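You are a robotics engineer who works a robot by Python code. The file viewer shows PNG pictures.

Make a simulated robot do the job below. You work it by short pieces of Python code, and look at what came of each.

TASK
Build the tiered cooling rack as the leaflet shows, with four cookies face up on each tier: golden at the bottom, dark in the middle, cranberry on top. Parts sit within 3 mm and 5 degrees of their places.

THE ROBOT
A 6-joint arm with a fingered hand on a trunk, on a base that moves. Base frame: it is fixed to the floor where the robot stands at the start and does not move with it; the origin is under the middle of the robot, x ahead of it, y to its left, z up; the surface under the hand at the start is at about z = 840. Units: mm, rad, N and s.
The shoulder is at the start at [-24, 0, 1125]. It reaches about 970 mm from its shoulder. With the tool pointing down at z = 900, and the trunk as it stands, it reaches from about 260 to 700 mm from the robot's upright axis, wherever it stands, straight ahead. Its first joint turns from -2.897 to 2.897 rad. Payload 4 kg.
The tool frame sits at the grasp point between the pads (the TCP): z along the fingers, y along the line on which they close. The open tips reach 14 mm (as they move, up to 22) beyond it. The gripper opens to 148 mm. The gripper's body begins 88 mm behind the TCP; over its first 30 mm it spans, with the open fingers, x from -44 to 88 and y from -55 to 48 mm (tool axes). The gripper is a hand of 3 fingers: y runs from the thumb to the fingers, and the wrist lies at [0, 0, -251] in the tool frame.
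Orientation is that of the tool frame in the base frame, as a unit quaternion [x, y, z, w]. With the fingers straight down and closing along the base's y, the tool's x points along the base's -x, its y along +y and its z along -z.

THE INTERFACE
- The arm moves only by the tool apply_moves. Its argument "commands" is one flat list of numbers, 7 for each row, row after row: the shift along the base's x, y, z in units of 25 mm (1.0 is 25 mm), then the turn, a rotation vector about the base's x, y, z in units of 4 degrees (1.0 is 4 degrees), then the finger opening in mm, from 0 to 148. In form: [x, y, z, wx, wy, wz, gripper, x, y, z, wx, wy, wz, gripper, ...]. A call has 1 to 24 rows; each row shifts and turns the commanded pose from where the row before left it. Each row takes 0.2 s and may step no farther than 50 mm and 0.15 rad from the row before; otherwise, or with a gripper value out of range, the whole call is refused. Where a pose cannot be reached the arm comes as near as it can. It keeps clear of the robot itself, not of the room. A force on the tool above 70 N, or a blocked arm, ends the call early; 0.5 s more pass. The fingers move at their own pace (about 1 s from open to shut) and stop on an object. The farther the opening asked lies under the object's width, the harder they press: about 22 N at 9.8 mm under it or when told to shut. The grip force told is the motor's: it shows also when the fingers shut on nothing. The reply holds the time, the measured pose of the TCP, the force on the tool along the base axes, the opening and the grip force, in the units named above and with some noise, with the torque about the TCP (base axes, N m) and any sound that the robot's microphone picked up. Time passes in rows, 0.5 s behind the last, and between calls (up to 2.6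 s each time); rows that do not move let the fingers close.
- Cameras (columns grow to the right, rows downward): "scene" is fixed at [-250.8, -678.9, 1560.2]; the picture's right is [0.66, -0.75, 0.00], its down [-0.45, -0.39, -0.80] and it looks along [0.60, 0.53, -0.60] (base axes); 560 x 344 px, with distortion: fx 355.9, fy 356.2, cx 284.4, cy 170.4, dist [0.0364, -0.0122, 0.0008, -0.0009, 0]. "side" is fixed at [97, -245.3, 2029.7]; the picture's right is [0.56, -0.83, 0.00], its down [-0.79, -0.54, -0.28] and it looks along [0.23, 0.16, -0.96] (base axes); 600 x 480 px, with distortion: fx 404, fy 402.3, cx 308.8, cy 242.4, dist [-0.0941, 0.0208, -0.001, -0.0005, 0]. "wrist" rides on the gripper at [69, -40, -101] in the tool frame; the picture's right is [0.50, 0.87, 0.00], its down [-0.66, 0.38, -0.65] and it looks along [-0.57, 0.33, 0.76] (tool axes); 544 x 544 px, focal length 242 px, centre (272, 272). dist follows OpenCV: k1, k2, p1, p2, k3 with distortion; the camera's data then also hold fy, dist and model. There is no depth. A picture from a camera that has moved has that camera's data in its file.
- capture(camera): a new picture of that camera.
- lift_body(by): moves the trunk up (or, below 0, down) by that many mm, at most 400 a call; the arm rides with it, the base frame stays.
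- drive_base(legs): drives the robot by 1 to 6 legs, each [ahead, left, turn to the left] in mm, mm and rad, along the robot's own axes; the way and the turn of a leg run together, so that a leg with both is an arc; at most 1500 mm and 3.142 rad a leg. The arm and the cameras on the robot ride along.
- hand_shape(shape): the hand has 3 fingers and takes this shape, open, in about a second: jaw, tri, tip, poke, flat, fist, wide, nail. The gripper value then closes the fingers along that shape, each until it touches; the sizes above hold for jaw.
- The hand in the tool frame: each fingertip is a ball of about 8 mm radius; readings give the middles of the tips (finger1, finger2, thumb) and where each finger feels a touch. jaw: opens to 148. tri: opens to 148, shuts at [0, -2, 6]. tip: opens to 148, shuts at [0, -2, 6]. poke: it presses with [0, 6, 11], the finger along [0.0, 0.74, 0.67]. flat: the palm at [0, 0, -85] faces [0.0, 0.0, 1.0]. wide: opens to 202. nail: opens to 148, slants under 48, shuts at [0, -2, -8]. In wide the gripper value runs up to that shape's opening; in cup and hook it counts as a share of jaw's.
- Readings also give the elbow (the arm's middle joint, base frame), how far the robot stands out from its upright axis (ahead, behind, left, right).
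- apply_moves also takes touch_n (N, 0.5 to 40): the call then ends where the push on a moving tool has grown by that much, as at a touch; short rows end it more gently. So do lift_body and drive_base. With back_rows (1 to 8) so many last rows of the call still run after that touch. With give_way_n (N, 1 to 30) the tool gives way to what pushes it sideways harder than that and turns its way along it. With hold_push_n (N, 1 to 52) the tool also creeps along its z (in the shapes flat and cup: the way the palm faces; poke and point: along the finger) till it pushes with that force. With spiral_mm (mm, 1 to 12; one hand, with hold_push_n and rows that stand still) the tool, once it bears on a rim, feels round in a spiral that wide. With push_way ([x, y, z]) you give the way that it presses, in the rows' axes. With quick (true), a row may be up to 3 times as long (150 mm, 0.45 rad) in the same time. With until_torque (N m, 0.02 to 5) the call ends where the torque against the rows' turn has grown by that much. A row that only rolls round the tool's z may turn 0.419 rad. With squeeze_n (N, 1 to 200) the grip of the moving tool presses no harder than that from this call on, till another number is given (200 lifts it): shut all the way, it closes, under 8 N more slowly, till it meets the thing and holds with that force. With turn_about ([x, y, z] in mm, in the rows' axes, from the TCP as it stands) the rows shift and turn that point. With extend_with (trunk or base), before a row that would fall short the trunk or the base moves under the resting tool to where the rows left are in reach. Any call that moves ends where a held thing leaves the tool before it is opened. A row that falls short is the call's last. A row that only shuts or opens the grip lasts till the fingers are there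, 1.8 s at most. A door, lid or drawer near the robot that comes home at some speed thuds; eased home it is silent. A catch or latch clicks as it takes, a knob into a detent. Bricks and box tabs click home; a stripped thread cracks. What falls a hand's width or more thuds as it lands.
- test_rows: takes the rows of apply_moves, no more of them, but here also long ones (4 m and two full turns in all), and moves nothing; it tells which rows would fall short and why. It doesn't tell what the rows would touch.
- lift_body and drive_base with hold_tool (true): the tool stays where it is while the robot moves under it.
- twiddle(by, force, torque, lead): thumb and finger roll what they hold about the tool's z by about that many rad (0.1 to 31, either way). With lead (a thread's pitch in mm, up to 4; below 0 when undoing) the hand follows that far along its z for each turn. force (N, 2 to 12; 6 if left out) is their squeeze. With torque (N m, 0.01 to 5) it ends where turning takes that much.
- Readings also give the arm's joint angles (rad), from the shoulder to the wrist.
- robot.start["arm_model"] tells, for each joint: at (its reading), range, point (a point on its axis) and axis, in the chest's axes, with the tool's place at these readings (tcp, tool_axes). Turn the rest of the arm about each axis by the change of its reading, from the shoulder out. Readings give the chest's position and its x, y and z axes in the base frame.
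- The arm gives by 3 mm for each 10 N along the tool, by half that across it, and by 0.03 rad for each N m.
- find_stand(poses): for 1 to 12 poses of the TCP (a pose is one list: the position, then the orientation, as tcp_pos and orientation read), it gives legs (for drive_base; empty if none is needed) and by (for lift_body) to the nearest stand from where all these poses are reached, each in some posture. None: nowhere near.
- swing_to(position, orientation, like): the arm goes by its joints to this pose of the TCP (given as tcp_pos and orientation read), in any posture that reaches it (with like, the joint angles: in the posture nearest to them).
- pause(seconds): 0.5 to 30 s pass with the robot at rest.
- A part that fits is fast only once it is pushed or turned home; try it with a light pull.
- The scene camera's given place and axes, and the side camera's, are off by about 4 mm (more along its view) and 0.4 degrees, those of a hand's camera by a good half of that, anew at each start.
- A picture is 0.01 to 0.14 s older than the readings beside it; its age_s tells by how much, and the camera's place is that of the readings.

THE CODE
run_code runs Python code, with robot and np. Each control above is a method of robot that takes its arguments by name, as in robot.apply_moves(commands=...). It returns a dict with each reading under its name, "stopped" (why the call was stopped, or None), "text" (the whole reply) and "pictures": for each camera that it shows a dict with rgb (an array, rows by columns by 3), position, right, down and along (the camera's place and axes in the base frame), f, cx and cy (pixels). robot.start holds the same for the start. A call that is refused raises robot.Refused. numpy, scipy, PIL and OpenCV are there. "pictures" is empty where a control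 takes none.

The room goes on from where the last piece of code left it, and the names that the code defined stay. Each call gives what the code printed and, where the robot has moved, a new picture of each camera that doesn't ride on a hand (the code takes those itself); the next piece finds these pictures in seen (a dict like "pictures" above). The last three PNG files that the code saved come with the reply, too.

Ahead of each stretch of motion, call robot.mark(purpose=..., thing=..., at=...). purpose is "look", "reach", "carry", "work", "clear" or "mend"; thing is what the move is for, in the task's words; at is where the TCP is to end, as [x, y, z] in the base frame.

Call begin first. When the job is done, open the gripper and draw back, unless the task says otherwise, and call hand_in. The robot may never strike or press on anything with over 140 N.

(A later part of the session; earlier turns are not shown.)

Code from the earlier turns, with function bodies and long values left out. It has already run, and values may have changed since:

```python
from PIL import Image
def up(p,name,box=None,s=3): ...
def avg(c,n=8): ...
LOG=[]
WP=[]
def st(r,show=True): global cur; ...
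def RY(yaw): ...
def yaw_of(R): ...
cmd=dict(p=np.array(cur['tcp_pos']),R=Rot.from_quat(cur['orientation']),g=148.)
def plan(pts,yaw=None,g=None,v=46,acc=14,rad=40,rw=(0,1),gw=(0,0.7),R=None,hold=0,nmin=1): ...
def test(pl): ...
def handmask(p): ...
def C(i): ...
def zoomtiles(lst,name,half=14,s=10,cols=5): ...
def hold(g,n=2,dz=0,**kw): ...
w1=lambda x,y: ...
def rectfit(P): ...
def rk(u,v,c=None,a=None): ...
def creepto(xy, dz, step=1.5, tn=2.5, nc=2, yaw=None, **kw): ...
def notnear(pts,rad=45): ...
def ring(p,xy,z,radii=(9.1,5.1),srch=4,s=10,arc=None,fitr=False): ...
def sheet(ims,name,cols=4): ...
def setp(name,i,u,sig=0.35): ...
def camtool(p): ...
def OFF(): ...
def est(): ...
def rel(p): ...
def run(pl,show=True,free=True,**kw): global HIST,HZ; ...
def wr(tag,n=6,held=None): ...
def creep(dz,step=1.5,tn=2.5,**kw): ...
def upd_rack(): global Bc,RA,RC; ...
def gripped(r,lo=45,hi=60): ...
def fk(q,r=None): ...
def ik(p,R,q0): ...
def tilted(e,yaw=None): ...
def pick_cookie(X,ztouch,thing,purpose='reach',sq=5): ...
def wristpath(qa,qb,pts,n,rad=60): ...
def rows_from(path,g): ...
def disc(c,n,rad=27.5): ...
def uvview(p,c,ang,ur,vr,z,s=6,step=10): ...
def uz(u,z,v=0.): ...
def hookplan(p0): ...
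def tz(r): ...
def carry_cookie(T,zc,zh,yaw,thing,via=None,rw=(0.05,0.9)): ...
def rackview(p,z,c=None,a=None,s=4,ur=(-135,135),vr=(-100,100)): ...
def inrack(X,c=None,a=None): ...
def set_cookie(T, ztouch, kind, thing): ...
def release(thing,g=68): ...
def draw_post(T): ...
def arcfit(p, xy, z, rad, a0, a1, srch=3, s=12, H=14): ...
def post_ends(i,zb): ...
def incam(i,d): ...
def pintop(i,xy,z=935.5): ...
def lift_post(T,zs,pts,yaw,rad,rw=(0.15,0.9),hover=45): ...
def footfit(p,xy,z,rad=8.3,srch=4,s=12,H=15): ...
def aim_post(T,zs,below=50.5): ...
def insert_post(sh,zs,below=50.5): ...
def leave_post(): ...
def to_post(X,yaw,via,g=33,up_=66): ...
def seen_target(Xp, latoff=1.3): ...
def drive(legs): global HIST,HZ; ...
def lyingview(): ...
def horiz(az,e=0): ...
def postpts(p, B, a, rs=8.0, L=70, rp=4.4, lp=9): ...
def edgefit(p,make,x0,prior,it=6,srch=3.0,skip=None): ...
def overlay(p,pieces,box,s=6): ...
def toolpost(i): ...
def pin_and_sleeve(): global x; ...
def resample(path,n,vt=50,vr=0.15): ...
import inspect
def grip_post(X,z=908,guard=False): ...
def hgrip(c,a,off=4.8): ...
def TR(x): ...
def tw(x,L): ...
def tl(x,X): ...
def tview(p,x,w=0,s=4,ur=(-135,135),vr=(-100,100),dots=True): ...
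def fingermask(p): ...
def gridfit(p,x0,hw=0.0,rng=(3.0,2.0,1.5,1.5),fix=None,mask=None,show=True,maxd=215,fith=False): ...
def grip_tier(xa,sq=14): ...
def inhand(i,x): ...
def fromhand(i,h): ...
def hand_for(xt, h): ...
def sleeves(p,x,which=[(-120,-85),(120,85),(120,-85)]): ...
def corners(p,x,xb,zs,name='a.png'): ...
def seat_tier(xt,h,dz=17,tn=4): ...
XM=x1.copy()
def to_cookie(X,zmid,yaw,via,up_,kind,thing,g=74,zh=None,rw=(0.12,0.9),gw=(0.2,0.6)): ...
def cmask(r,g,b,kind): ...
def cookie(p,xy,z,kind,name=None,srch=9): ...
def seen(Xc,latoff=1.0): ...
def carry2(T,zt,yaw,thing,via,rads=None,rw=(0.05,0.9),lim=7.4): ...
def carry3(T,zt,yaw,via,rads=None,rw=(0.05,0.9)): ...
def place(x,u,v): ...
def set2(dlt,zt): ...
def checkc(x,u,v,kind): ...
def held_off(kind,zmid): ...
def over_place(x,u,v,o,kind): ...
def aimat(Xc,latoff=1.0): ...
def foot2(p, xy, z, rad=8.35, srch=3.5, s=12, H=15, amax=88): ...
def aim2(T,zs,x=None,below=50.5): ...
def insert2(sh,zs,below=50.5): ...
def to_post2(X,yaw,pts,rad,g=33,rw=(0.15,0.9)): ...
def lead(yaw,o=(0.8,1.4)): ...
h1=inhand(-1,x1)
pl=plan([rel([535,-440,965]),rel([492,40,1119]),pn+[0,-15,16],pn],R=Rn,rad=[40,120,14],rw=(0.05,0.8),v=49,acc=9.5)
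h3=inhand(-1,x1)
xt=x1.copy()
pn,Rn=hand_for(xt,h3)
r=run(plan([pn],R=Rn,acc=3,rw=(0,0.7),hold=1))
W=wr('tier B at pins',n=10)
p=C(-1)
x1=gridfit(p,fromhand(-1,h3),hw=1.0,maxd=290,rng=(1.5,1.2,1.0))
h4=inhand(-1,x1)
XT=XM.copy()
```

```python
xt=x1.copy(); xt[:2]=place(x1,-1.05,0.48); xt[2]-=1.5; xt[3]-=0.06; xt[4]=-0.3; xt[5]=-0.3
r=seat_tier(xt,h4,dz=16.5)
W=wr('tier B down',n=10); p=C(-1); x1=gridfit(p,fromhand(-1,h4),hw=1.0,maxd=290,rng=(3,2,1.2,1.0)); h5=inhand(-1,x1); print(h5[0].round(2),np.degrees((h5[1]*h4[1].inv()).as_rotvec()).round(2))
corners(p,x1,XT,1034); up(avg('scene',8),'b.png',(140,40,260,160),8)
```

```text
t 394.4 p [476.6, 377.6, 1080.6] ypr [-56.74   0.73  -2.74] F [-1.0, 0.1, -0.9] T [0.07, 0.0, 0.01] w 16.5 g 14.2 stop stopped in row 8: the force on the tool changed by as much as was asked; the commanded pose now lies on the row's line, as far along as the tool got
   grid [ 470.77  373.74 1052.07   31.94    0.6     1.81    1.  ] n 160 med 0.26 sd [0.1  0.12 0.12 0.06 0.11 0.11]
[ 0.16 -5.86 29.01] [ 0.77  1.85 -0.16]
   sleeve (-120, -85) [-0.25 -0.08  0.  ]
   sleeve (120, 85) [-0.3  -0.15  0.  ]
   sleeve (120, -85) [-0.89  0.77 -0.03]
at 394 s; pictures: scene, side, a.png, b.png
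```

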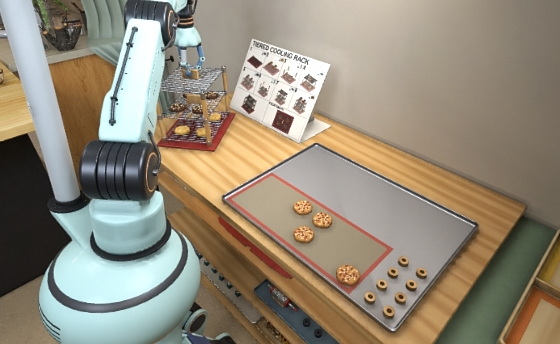

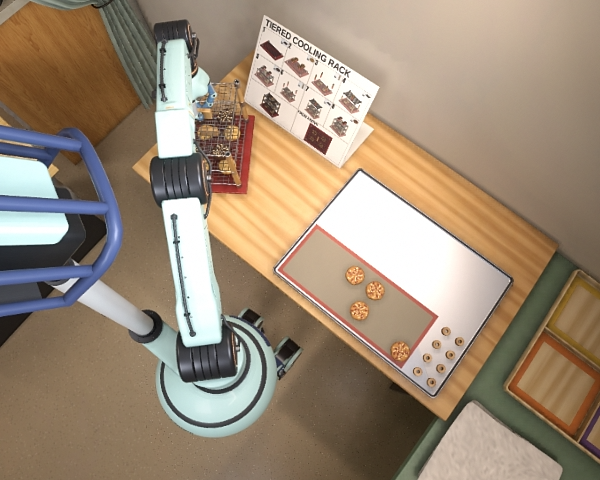

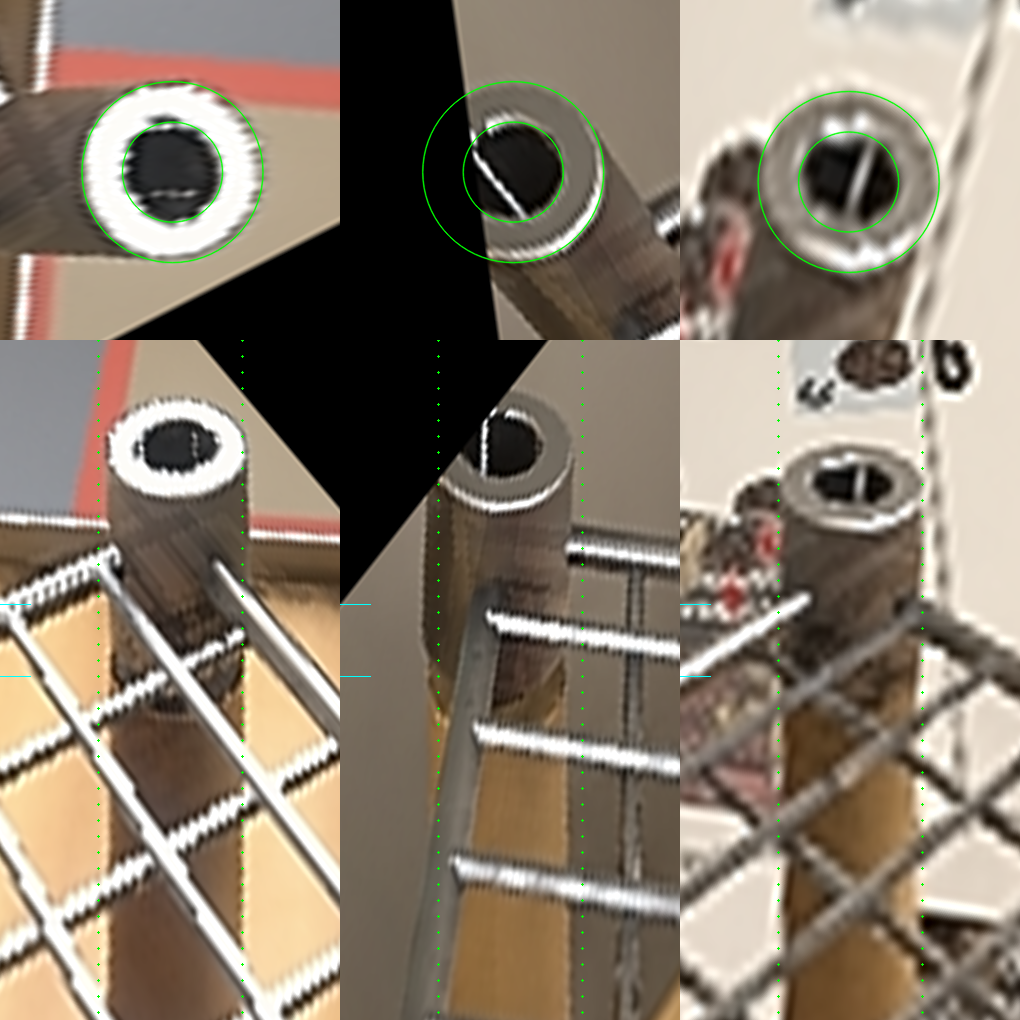

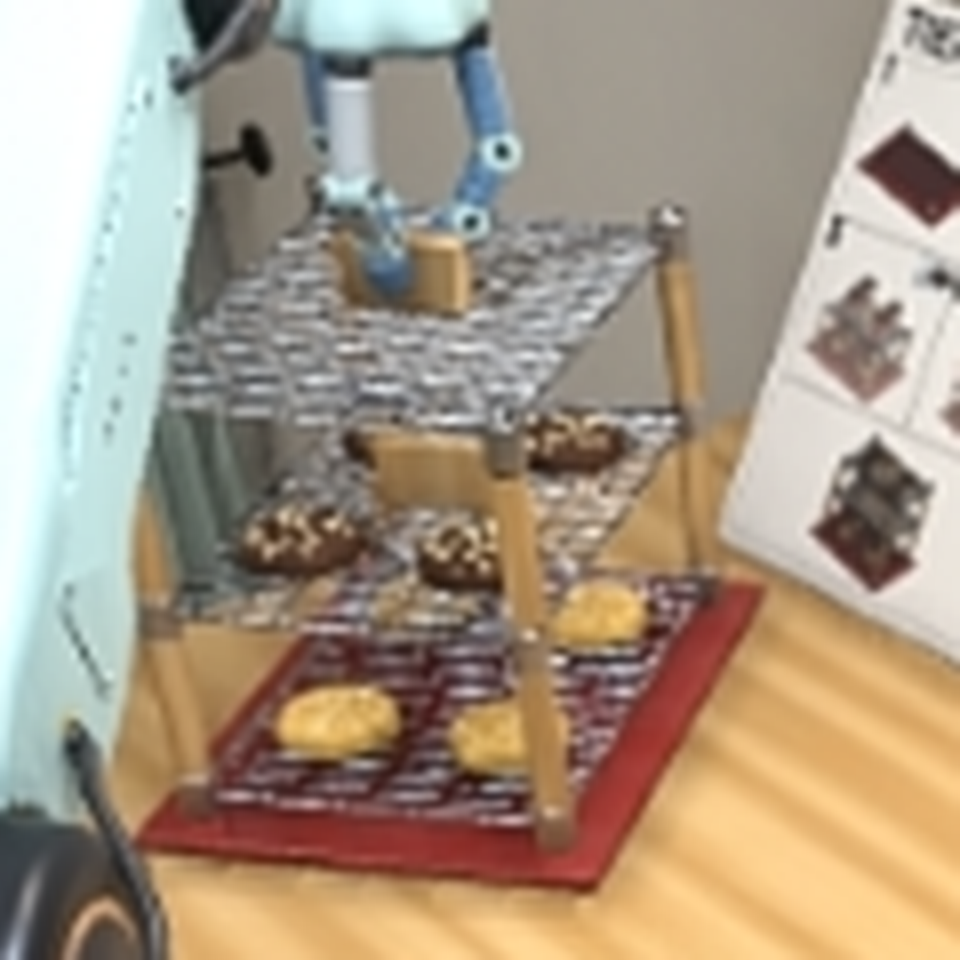

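```python
S=avg('side',12); up(S,'b.png',(130,60,270,210),7)
for i in (-3,-2,-1):
    p=C(i); print(WP[i]['tag'])
    xm=gridfit(p,XT,hw=1.0,maxd=330,rng=(2.0,1.5,1.2,1.0),fix=[4,5]); 
    xm=gridfit(p,xm,hw=1.0,maxd=330,rng=(1.2,1.0))
Image.fromarray(tview(p,xm,s=5)).save('a.png')
for i,w in enumerate(WP[-24:]): print(len(WP)-24+i,w['tag'],w['tcp'].round(1),round(yaw_of(w['Rt'])))
```

```text
tier B over posts
   grid [472.56 375.03 954.58  31.57  -0.19  -0.18   1.  ] n 190 med 0.37 sd [0.13 0.13 0.36 0.08]
   grid [472.64 375.12 954.65  31.55  -0.01  -0.2    1.  ] n 196 med 0.36 sd [0.18 0.16 0.35 0.11 0.38 0.58]
tier B at pins
   grid [472.01 374.97 954.1   31.54  -0.19  -0.18   1.  ] n 197 med 0.48 sd [0.21 0.21 0.58 0.12]
   grid [471.97 375.01 954.23  31.59  -0.42  -0.51   1.  ] n 194 med 0.53 sd [0.24 0.25 0.64 0.18 0.62 0.87]
tier B down
   grid [472.14 375.3  954.72  31.58  -0.19  -0.18   1.  ] n 182 med 0.44 sd [0.21 0.17 0.52 0.11]
   grid [472.08 375.36 954.99  31.52   0.1    0.01   1.  ] n 183 med 0.41 sd [0.19 0.18 0.55 0.12 0.45 0.88]
78 cookie over place [441.9 308.  985.8] -53
79 cookie set [441.3 308.3 972. ] -53
80 over post [ 240.7 -518.4  958.3] -95
81 post at mouth [ 528.9  511.6 1032.3] 0
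82 post seated [ 530.2  506.4 1015. ] 0
83 post released [ 530.3  506.3 1014.8] 0
84 over post [ 287.4 -522.   958.6] -64
85 post at mouth [ 617.   365.1 1031.8] -25
86 post seated [ 619.1  362.2 1016.7] -25
87 post released [ 620.   363.1 1016.4] -25
88 over post [ 282.5 -569.6 1000.1] -50
89 post at mouth [ 324.6  384.1 1032.3] -20
90 post seated [ 324.4  383.2 1015.9] -20
91 post released [ 324.3  383.2 1015.6] -20
92 over post [ 380.2 -577.5  956.6] -55
93 post at mouth [ 412.8  239.5 1033.1] -15
94 post seated [ 413.9  237.8 1014.8] -15
95 post released [ 414.   237.8 1014.7] -15
96 over tier B [ 543.2 -467.5  922.7] -4
97 tier gripped [ 541.1 -466.1  883.9] -4
98 tier lifted [ 540.4 -466.6  929.2] -4
99 tier B over posts [ 476.4  379.2 1100.7] -57
100 tier B at pins [ 478.6  377.9 1087. ] -57
101 tier B down [ 477.1  377.2 1080.8] -57
at 394 s; pictures: b.png, a.png
```

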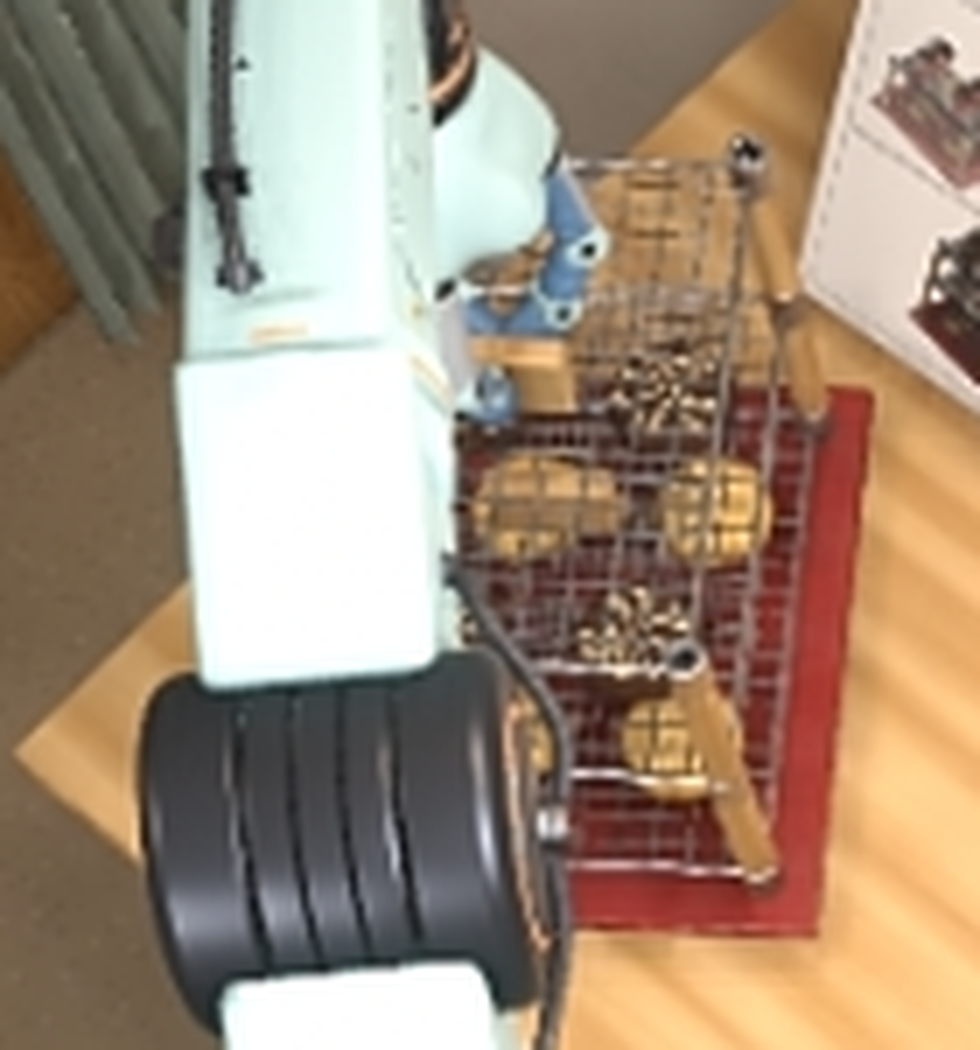

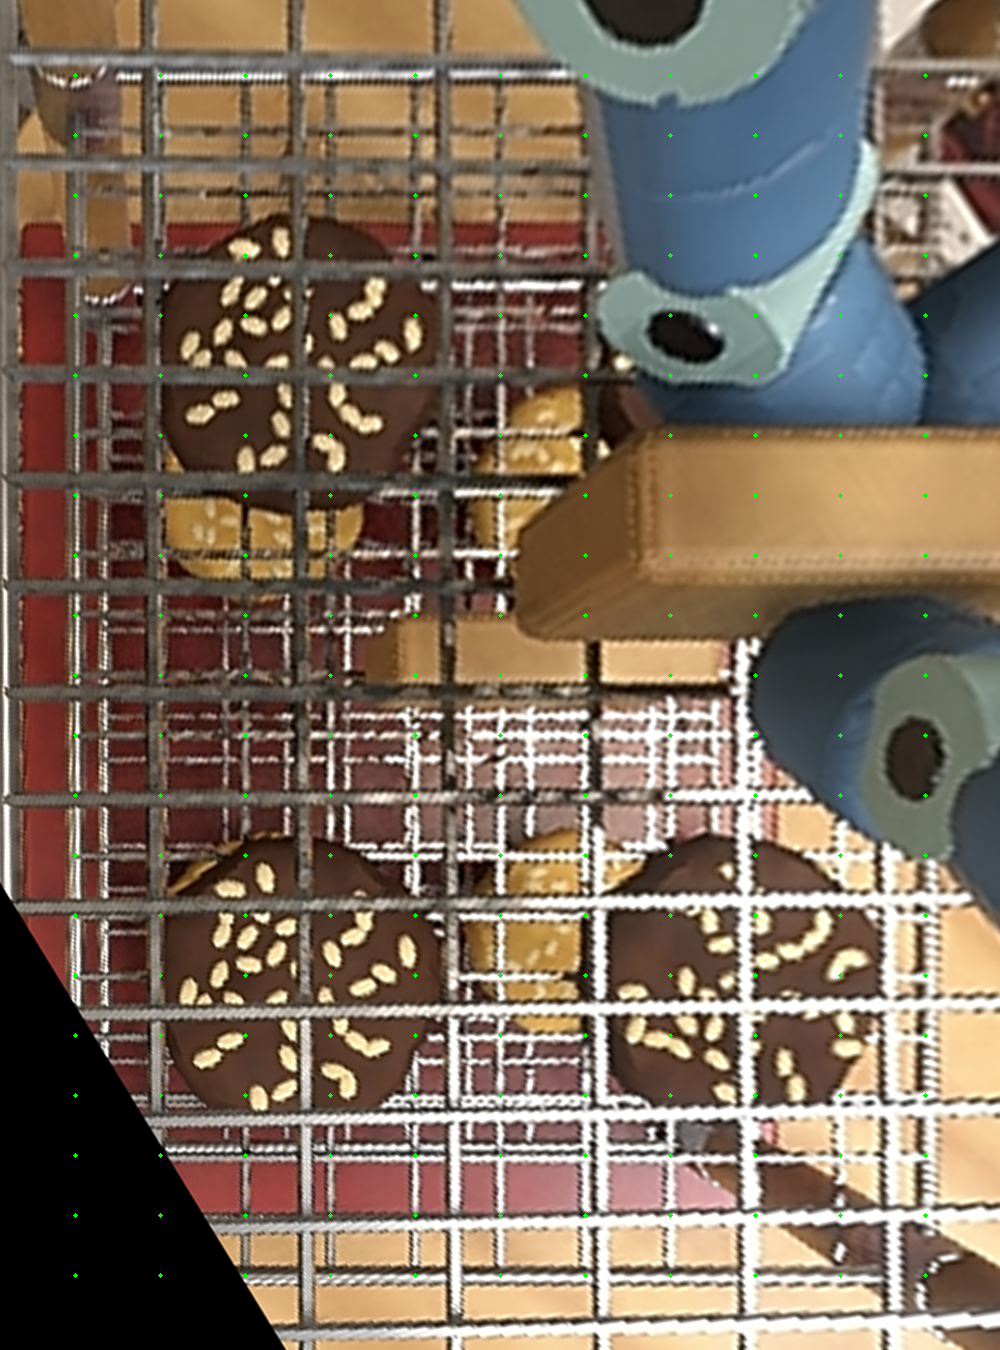

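```python
def tier_rows(poses,h):
    rows=[]; p0=cmd['p']; R0=cmd['R']
    for xt in poses:
        pn,Rn=hand_for(xt,h); rows.append(list((pn-p0)/25)+list(np.degrees((Rn*R0.inv()).as_rotvec())/4)+[cmd['g']]); p0,R0=pn,Rn
    return rows,p0,R0,cmd['g']
robot.mark(purpose='carry',thing='tier',at=[478.3,378.5,1075.])
a=x1.copy(); a[2]+=2.0; b=a.copy(); b[:2]=[472.3,375.1]; b[3]=31.53
r=run(tier_rows([a,(a+b)/2,b,b],h5),free=False)
W=wr('tier B nudged',n=10); p=C(-1); x1=gridfit(p,fromhand(-1,h5),hw=1.0,maxd=290,rng=(3,2,1.2,1.0)); h6=inhand(-1,x1); print(h6[0].round(2),np.degrees((h6[1]*h5[1].inv()).as_rotvec()).round(2))
xm=gridfit(p,[472.1,375.3,954.6,31.55,-0.19,-0.18],hw=1.0,maxd=330,rng=(1.5,1.2,1.0),fix=[4,5])
def cornerrep(x,xm):
    for k,(u,v) in dict(nr=(-120,-85),nl=(-120,85),fr=(120,-85),fl=(120,85)).items(): print('  ',k,(tl(xm,tw(x,[u,v,-10.5]))-[u,v,81]).round(1))
cornerrep(x1,xm); corners(p,x1,xm,1034)
```

```text
t 395.3 p [479.1, 379.1, 1081.4] ypr [-57.14   0.68  -2.59] F [-0.2, 0.2, -1.7] T [0.01, 0.02, -0.07] w 16.5 g 13.9 stop None
   ['touch: [[0.7, 1.5, 5.6], -, [0.3, -14.1, 6.4]]']
   grid [ 472.7   375.46 1053.27   31.72    0.19    0.9     1.  ] n 171 med 0.27 sd [0.11 0.11 0.13 0.07 0.11 0.11]
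[ 0.02 -5.92 29.01] [-0.34 -0.81 -0.3 ]
   grid [471.87 375.09 954.79  31.31  -0.19  -0.18   1.  ] n 190 med 0.4 sd [0.18 0.15 0.46 0.09]
   nr [ 1.8 -1.1  6.2]
   nl [ 0.6 -1.1  9.4]
   fr [1.7 0.7 4.6]
   fl [0.5 0.6 7.8]
   sleeve (-120, -85) [-0.16  0.09 -0.  ]
   sleeve (120, 85) [-0.32 -0.29  0.  ]
   sleeve (120, -85) [-1.08  0.72 -0.01]
at 395 s; pictures: scene, side, a.png
```

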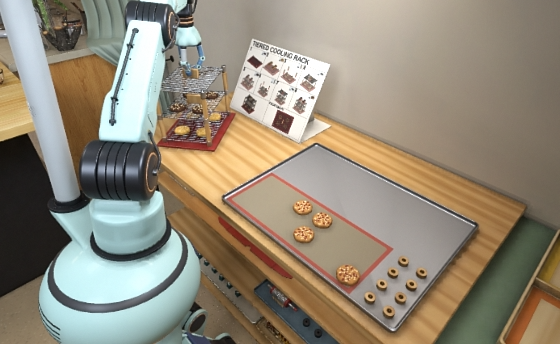

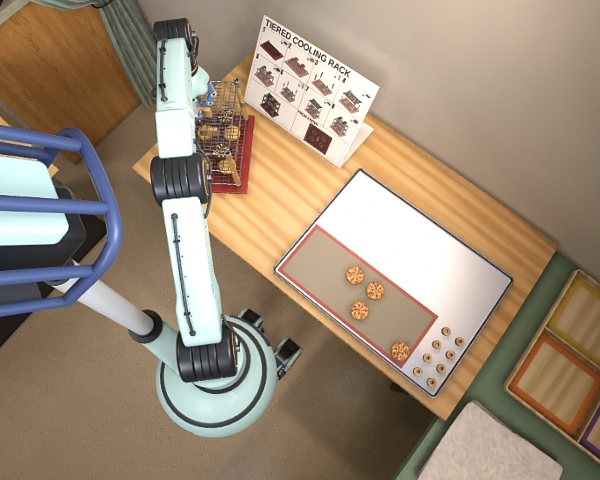

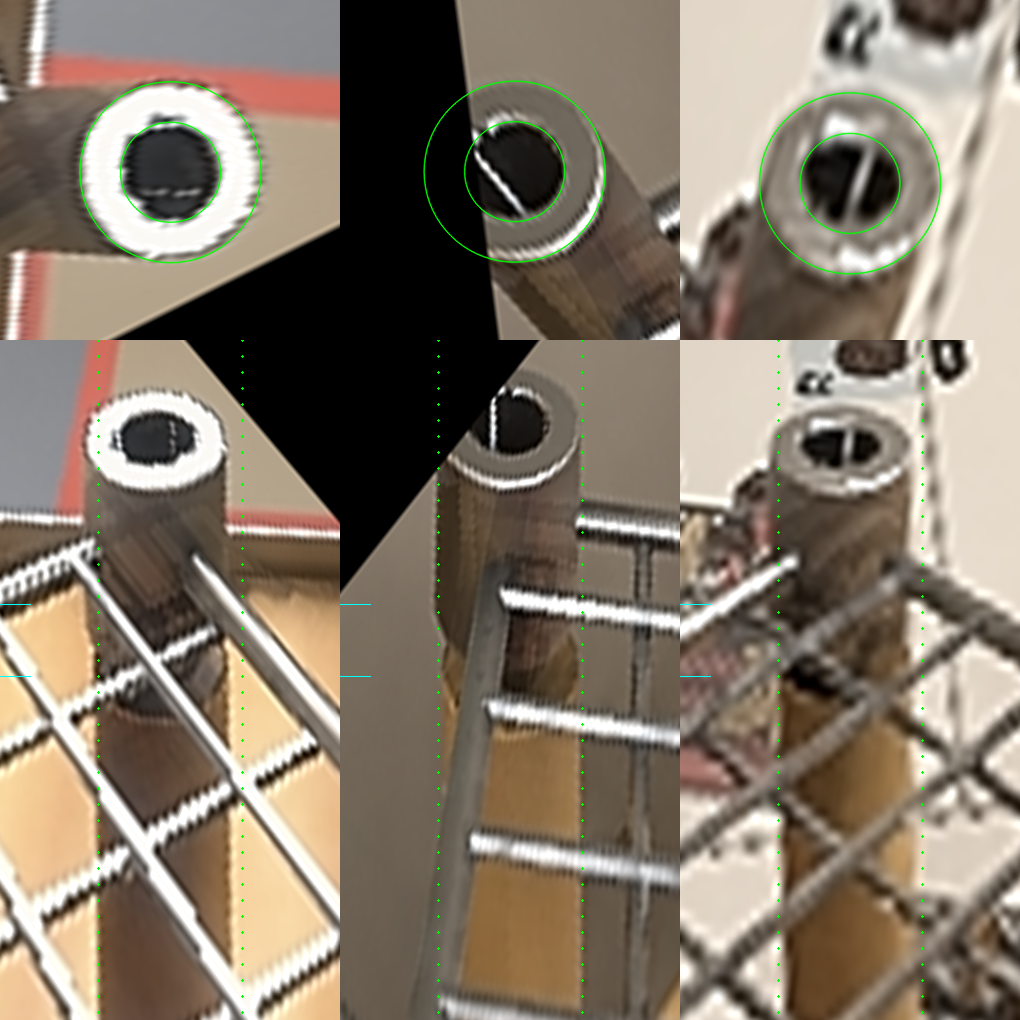

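```python
a=x1.copy(); a[2]+=2.6; b=a.copy(); b[3]-=0.33; b[:2]=place(x1,-0.35,0.1)
r=run(tier_rows([a,b,b],h6),free=False)
W=wr('tier B nudged',n=12); p=C(-1); x1=gridfit(p,fromhand(-1,h6),hw=1.0,maxd=290,rng=(3,2,1.2,1.0)); h7=inhand(-1,x1); print(h7[0].round(2),np.degrees((h7[1]*h6[1].inv()).as_rotvec()).round(2))
xm=gridfit(p,[472.1,375.3,954.6,31.55,-0.19,-0.18],hw=1.0,maxd=330,rng=(1.5,1.2,1.0),fix=[4,5])
cornerrep(x1,xm); corners(p,x1,xm,1034)
```

```text
t 396.0 p [479.8, 378.3, 1084.7] ypr [-57.14   0.68  -2.59] F [0.1, -0.8, -2.4] T [0.0, -0.04, -0.03] w 16.4 g 14.3 stop None
   ['touch: [[1.4, 2.0, 6.1], -, [-0.3, -14.2, 5.3]]']
   grid [ 472.64  374.49 1056.12   31.83    0.07    0.81    1.  ] n 168 med 0.24 sd [0.09 0.11 0.12 0.06 0.11 0.12]
[-0.09 -5.86 29.09] [-0.12 -0.1  -0.01]
   grid [472.1  374.32 955.05  31.61  -0.19  -0.18   1.  ] n 184 med 0.46 sd [0.21 0.19 0.63 0.12]
   nr [ 1.2 -0.7  8.6]
   nl [ 0.5 -0.8 11.6]
   fr [1.2 0.2 7.6]
   fl [ 0.5  0.2 10.5]
   sleeve (-120, -85) [-0.15  0.08 -0.  ]
   sleeve (120, 85) [-0.3  -0.23  0.  ]
   sleeve (120, -85) [-1.    0.71 -0.01]
at 396 s; pictures: scene, side, a.png
```

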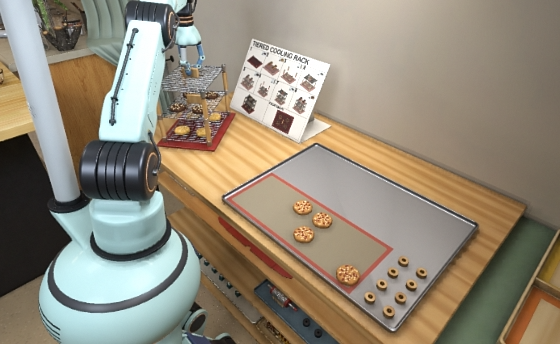

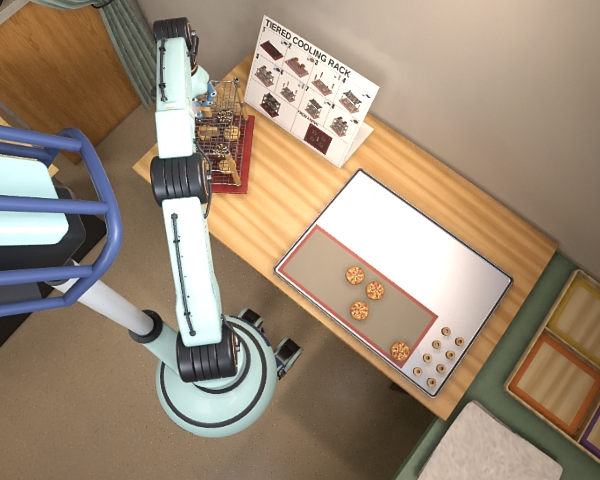

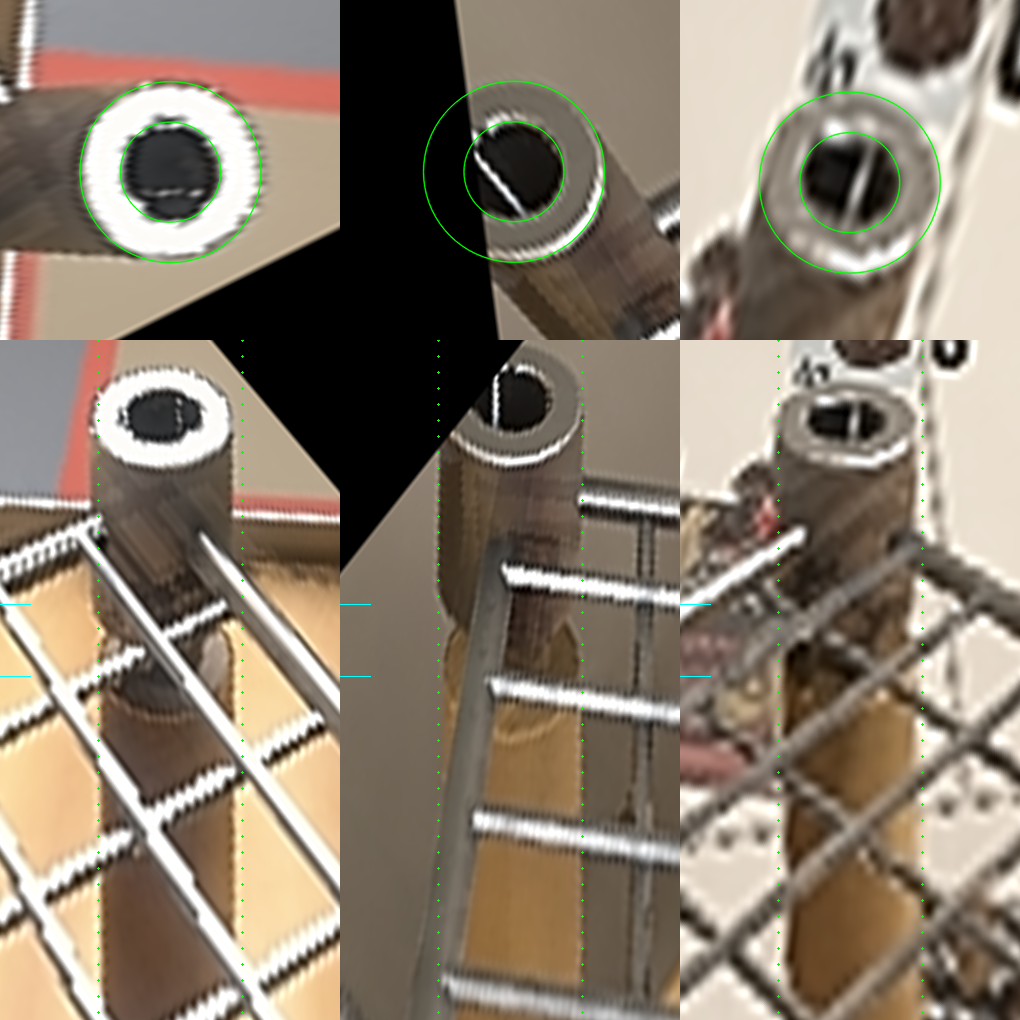

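```python
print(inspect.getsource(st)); print(type(LOG[-1]))
for r_ in LOG[-8:]:
    try: print(r_['joint angles'],r_['tcp_pos'],r_['orientation'])
    except Exception as e: print(r_)
print(yaw_of(cmd['R']),cmd['R'].as_quat(),[round(yaw_of(w['Rt']),2) for w in WP[-5:]])
```

```text
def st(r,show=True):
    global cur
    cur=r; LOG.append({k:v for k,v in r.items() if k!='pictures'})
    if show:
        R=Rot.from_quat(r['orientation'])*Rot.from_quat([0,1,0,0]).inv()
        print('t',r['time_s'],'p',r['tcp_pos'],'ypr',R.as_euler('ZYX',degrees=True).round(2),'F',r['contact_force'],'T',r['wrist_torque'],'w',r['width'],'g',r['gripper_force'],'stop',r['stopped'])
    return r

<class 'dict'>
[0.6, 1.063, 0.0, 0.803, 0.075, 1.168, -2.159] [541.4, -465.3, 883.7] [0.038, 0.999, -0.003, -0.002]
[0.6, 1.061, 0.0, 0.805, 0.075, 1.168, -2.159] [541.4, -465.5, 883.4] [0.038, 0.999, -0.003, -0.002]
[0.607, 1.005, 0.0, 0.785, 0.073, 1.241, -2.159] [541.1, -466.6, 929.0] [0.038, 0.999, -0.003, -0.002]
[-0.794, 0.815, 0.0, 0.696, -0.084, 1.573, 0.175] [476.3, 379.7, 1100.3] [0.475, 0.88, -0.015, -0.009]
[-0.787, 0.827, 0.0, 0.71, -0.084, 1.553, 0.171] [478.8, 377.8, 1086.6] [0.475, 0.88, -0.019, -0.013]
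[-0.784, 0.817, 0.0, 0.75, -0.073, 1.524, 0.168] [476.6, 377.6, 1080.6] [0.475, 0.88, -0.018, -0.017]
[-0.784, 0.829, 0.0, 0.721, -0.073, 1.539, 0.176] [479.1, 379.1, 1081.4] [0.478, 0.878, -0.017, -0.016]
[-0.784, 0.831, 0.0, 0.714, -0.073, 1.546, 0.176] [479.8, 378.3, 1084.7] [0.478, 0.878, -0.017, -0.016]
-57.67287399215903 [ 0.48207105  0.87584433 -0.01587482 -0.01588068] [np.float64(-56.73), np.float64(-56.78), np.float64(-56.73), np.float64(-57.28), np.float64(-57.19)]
at 396 s; pictures: none, as the robot has not moved
```

```python
b=x1.copy(); b[3]-=0.13; b[:2]=place(x1,-0.3,0.1); b[2]-=0.5
r=run(tier_rows([b,b],h7),free=False); print(r['joint angles'])
W=wr('tier B nudged',n=12); p=C(-1); x1=gridfit(p,fromhand(-1,h7),hw=1.0,maxd=290,rng=(3,2,1.2,1.0)); h8=inhand(-1,x1)
xm=gridfit(p,[472.1,375.0,954.6,31.55,-0.19,-0.18],hw=1.0,maxd=330,rng=(1.5,1.2,1.0),fix=[4,5])
cornerrep(x1,xm); corners(p,x1,xm,1034)
```

```text
t 396.5 p [478.4, 379.8, 1083.8] ypr [-57.14   0.68  -2.59] F [0.0, 0.2, -2.9] T [0.0, 0.0, 0.02] w 16.4 g 13.6 stop None
   ['touch: [[1.0, 1.8, 6.4], -, [-0.7, -14.0, 5.9]]']
[-0.785, 0.826, 0.0, 0.721, -0.073, 1.543, 0.178]
   grid [ 471.83  375.59 1055.47   31.73    0.19    0.82    1.  ] n 170 med 0.26 sd [0.1  0.12 0.13 0.07 0.12 0.12]
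   grid [471.45 375.14 954.57  31.51  -0.19  -0.18   1.  ] n 185 med 0.38 sd [0.16 0.14 0.48 0.1 ]
   nr [ 1.2 -0.4  8.7]
   nl [ 0.5 -0.4 11.7]
   fr [1.1 0.5 7.1]
   fl [ 0.5  0.5 10.1]
   sleeve (-120, -85) [-0.18  0.21 -0.  ]
   sleeve (120, 85) [-0.26 -0.17  0.  ]
   sleeve (120, -85) [-0.9   0.63 -0.01]
at 397 s; pictures: scene, side, a.png
```

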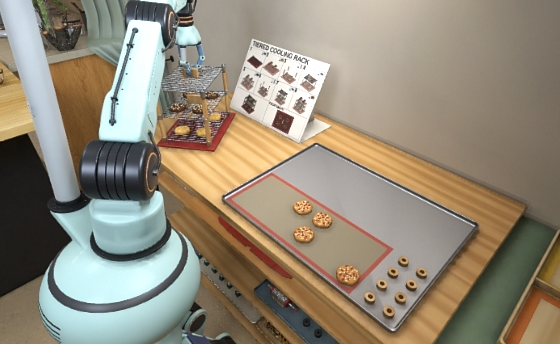

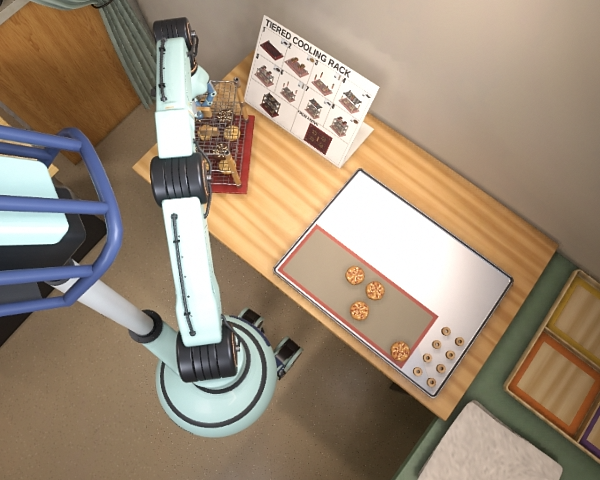

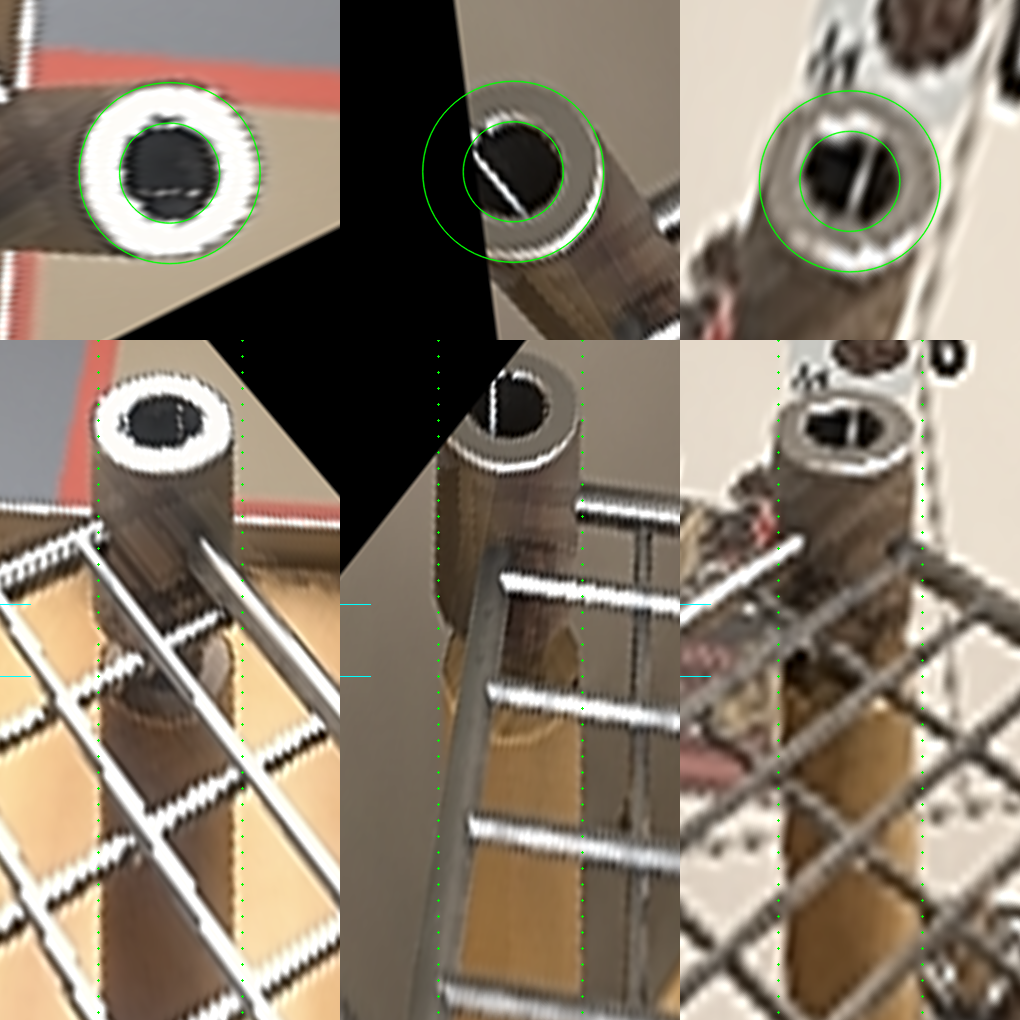

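```python
xt=x1.copy(); xt[3]-=0.3; xt[:2]=place(x1,-0.25,-0.1); xt[2]-=0.3
r=seat_tier(xt,h8,dz=15); print(r['joint angles'])
W=wr('tier B down',n=10); p=C(-1); x1=gridfit(p,fromhand(-1,h8),hw=1.0,maxd=290,rng=(3,2,1.2,1.0)); h5=inhand(-1,x1)
xm=gridfit(p,[472.1,375.0,954.6,31.55,-0.19,-0.18],hw=1.0,maxd=330,rng=(1.5,1.2,1.0),fix=[4,5])
cornerrep(x1,xm); corners(p,x1,xm,1034)
```

```text
t 398.8 p [479.0, 378.6, 1075.3] ypr [-57.81   0.72  -2.49] F [0.1, -1.4, -2.8] T [-0.01, -0.02, -0.02] w 16.4 g 13.5 stop stopped in row 9: the force on the tool changed by as much as was asked; the commanded pose now lies on the row's line, as far along as the tool got
[-0.784, 0.822, 0.0, 0.754, -0.075, 1.513, 0.187]
   grid [ 472.05  374.54 1046.55   31.82   -0.32   -0.26    1.  ] n 168 med 0.24 sd [0.1  0.11 0.13 0.06 0.1  0.12]
   grid [472.28 375.09 954.48  31.5   -0.19  -0.18   1.  ] n 180 med 0.42 sd [0.19 0.2  0.48 0.13]
   nr [ 0.3 -1.3  0.4]
   nl [-0.6 -1.3  0.2]
   fr [0.3 0.  1. ]
   fl [-0.6  0.   0.7]
   sleeve (-120, -85) [-0.19  0.07  0.  ]
   sleeve (120, 85) [-0.32 -0.46 -0.  ]
   sleeve (120, -85) [-1.17  0.52  0.01]
at 399 s; pictures: scene, side, a.png
```

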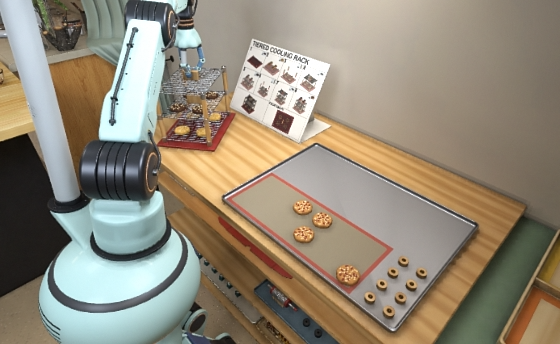

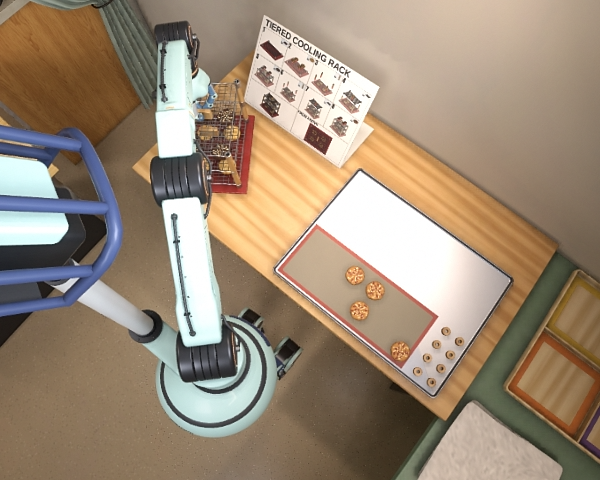

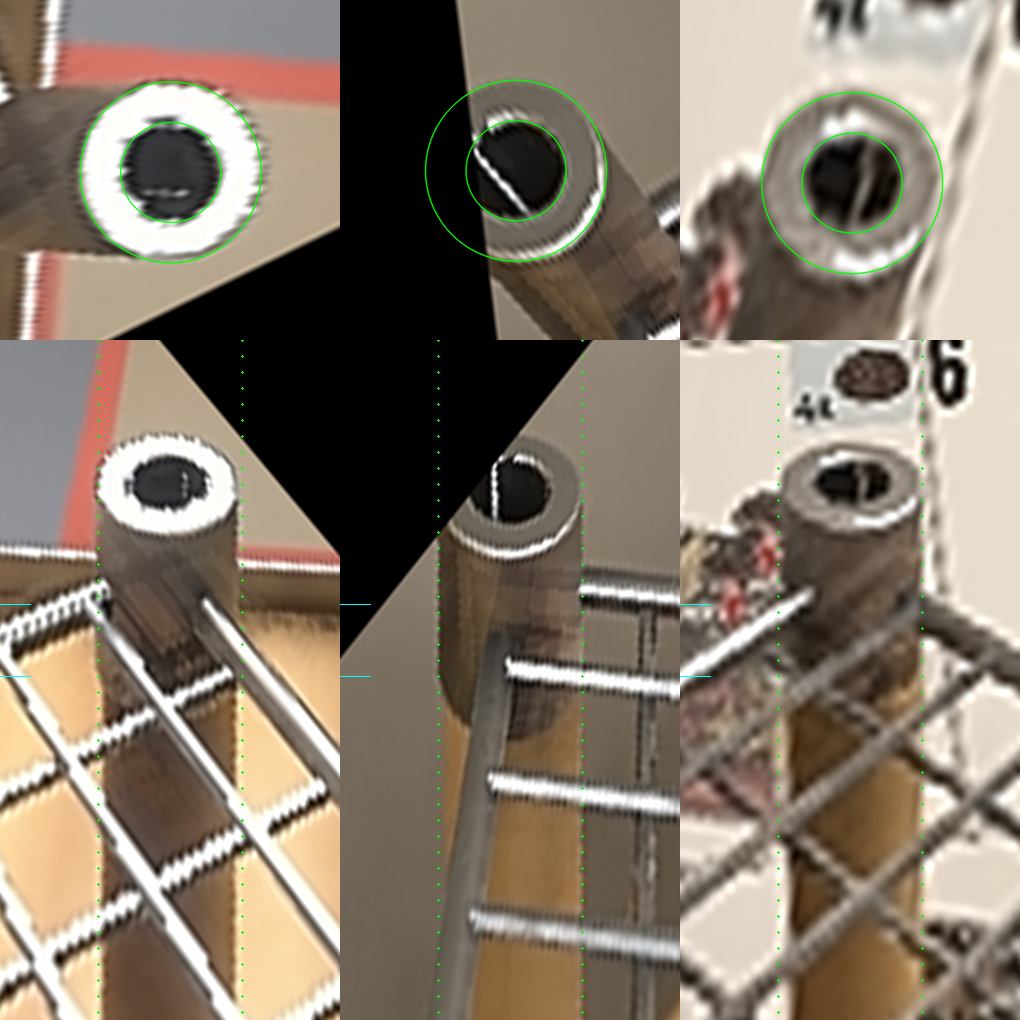

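```python
robot.mark(purpose='work',thing='tier',at=(est()+[0,0,-3]).tolist())
r=hold(cmd['g'],3,dz=-3.2); print(r.get('mean force'))
robot.mark(purpose='clear',thing='tier',at=(est()+[0,0,50]).tolist())
r=run(([[0,0,1.5/25,0,0,0,46]]+[[0]*6+[46]]*2,cmd['p']+[0,0,1.5],cmd['R'],46.)); print(r['fingertips'])
W=wr('tier B released',n=12); p=C(-1); x1=gridfit(p,x1,hw=1.0,maxd=290,rng=(3,2,1.2,1.0))
xm=gridfit(p,[472.1,375.0,954.6,31.55,-0.19,-0.18],hw=1.0,maxd=330,rng=(1.5,1.2,1.0),fix=[4,5])
cornerrep(x1,xm); corners(p,x1,xm,1034); XT=x1.copy()
```

```text
t 399.5 p [478.6, 378.5, 1074.9] ypr [-57.81   0.67  -2.34] F [0.6, 1.0, 4.1] T [-0.03, -0.03, 0.02] w 16.7 g 14.3 stop None
   reading-est [ 0.4 -0.1  1.4]
   ['touch: [[0.9, 2.1, 6.0], -, [0.0, -13.9, 5.7]]']
[0.55, 1.37, 3.35]
t 400.6 p [477.0, 377.9, 1073.6] ypr [-57.66   0.67  -2.59] F [-0.9, -0.6, -0.3] T [-0.01, -0.03, 0.01] w 47.0 g 0.2 stop None
[[27.5, 15.5, 4.7], [-25.6, 15.4, 4.9], [-0.3, -31.6, 5.7]]
   grid [ 471.92  374.72 1047.44   31.63   -0.35   -0.17    1.  ] n 175 med 0.23 sd [0.1  0.1  0.12 0.06 0.1  0.1 ]
   grid [472.55 375.17 955.2   31.5   -0.19  -0.18   1.  ] n 164 med 0.42 sd [0.18 0.17 0.5  0.12]
   nr [-0.2 -0.6  0.4]
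   nl [-0.6 -0.6  0.4]
   fr [-0.2 -0.1  1.1]
   fl [-0.6 -0.1  1.1]
   sleeve (-120, -85) [-0.19 -0.12  0.  ]
   sleeve (120, 85) [-0.45  0.05  0.  ]
   sleeve (120, -85) [-0.66  0.65  0.01]
at 401 s; pictures: scene, side, a.png
```

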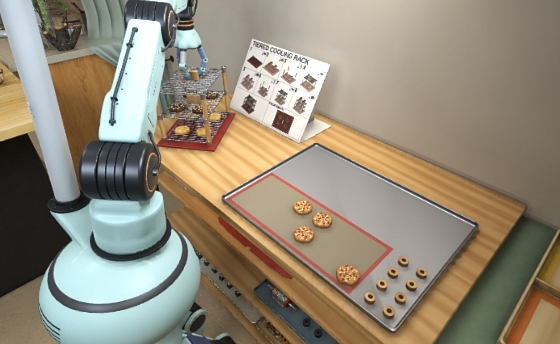

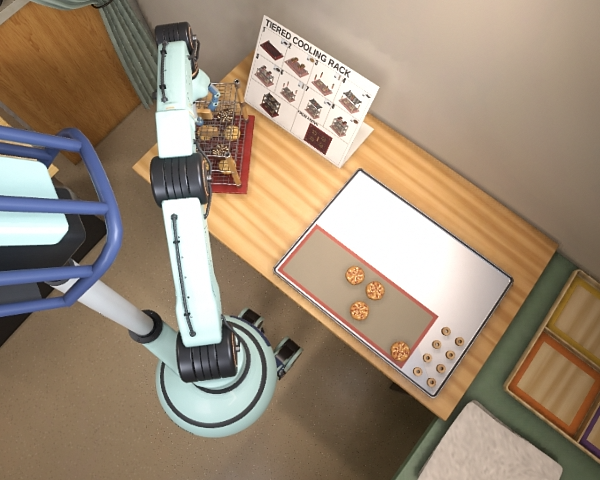

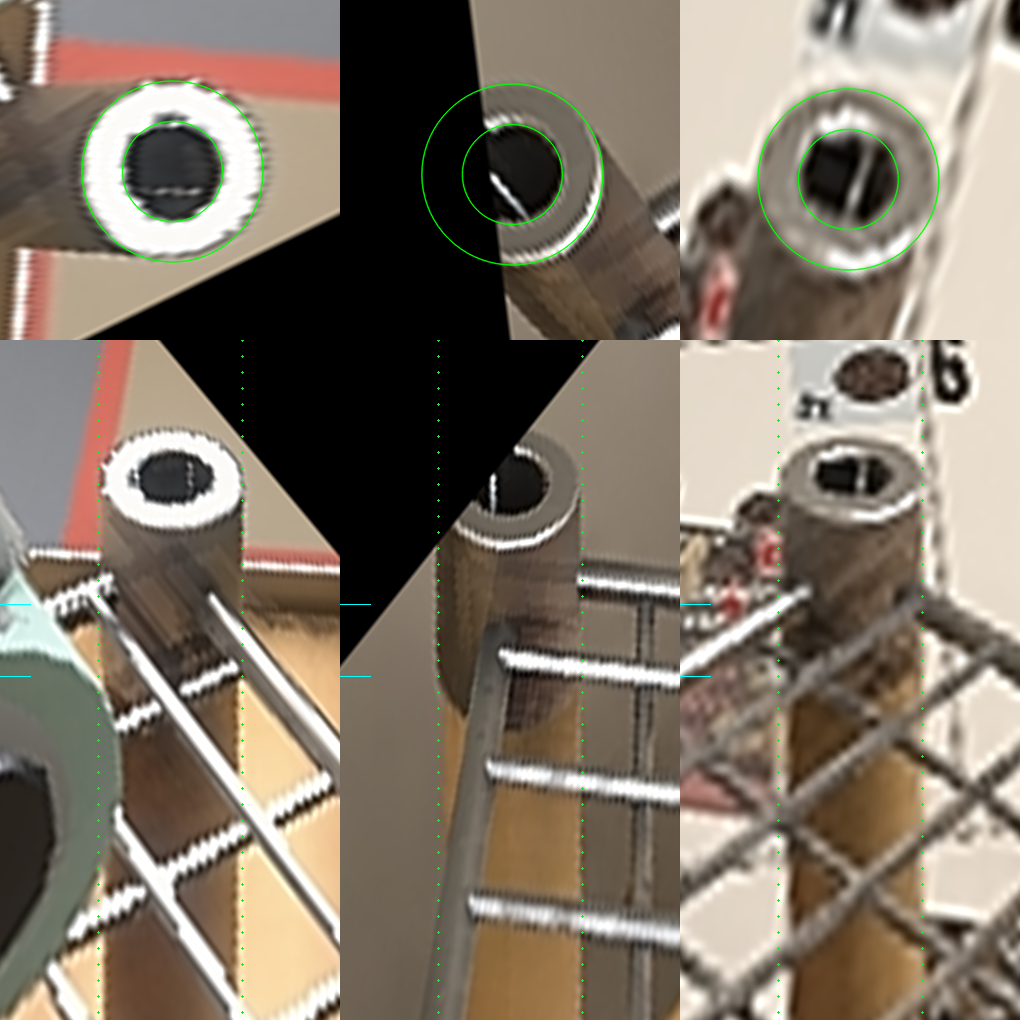

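```python
XT[2]=1046.6
X=np.array([376.,-222.]); p=cmd['p']
robot.mark(purpose='reach',thing='cranberry cookie',at=[376.,-222.,859.7])
pl=plan([p+[0,0,44],rel([440,110,1116]),rel([X[0]-10,X[1]-112,940]),rel([X[0]-10,X[1]-112,908])],yaw=-64,g=70,rad=[14,150,26],rw=(0.15,0.9),gw=(0.2,0.6),v=49.5,acc=16); test(pl); r=run(pl)
r=drive([[6.5,112.3,0]])
W=wr('over cranberry'); Xc,d,im=cookie(C(-1),X,850,'c'); print(Xc,d,W['tcp'])
Image.fromarray(np.hstack([W['rgb'],np.pad(im,((0,208),(0,0),(0,0)))])).save('a.png')
```

```text
20 rows: every row is in reach
t 404.9 p [366.4, -331.8, 906.2] ypr [-63.76   0.     0.  ] F [0.0, -0.3, -0.5] T [-0.01, 0.0, 0.03] w 70.4 g 0.0 stop None
   reading-est [ 0.4  2.  -1.2]
t 406.7 p [375.7, -218.0, 906.4] ypr [-63.76   0.06   0.1 ] F [0.2, 0.4, 0.5] T [0.02, -0.02, -0.01] w 70.4 g 0.1 stop None
   base [19.5, 60.2, -0.036] chest [ -35.4   59.6 1128.9] reading-pred [-0.9  1.9 -0.2]
[ 377.14338785 -221.7049213 ] 58.07631613440558 [ 376.25168768 -219.17433872  906.39779371]
at 407 s; pictures: scene, side, a.png
```

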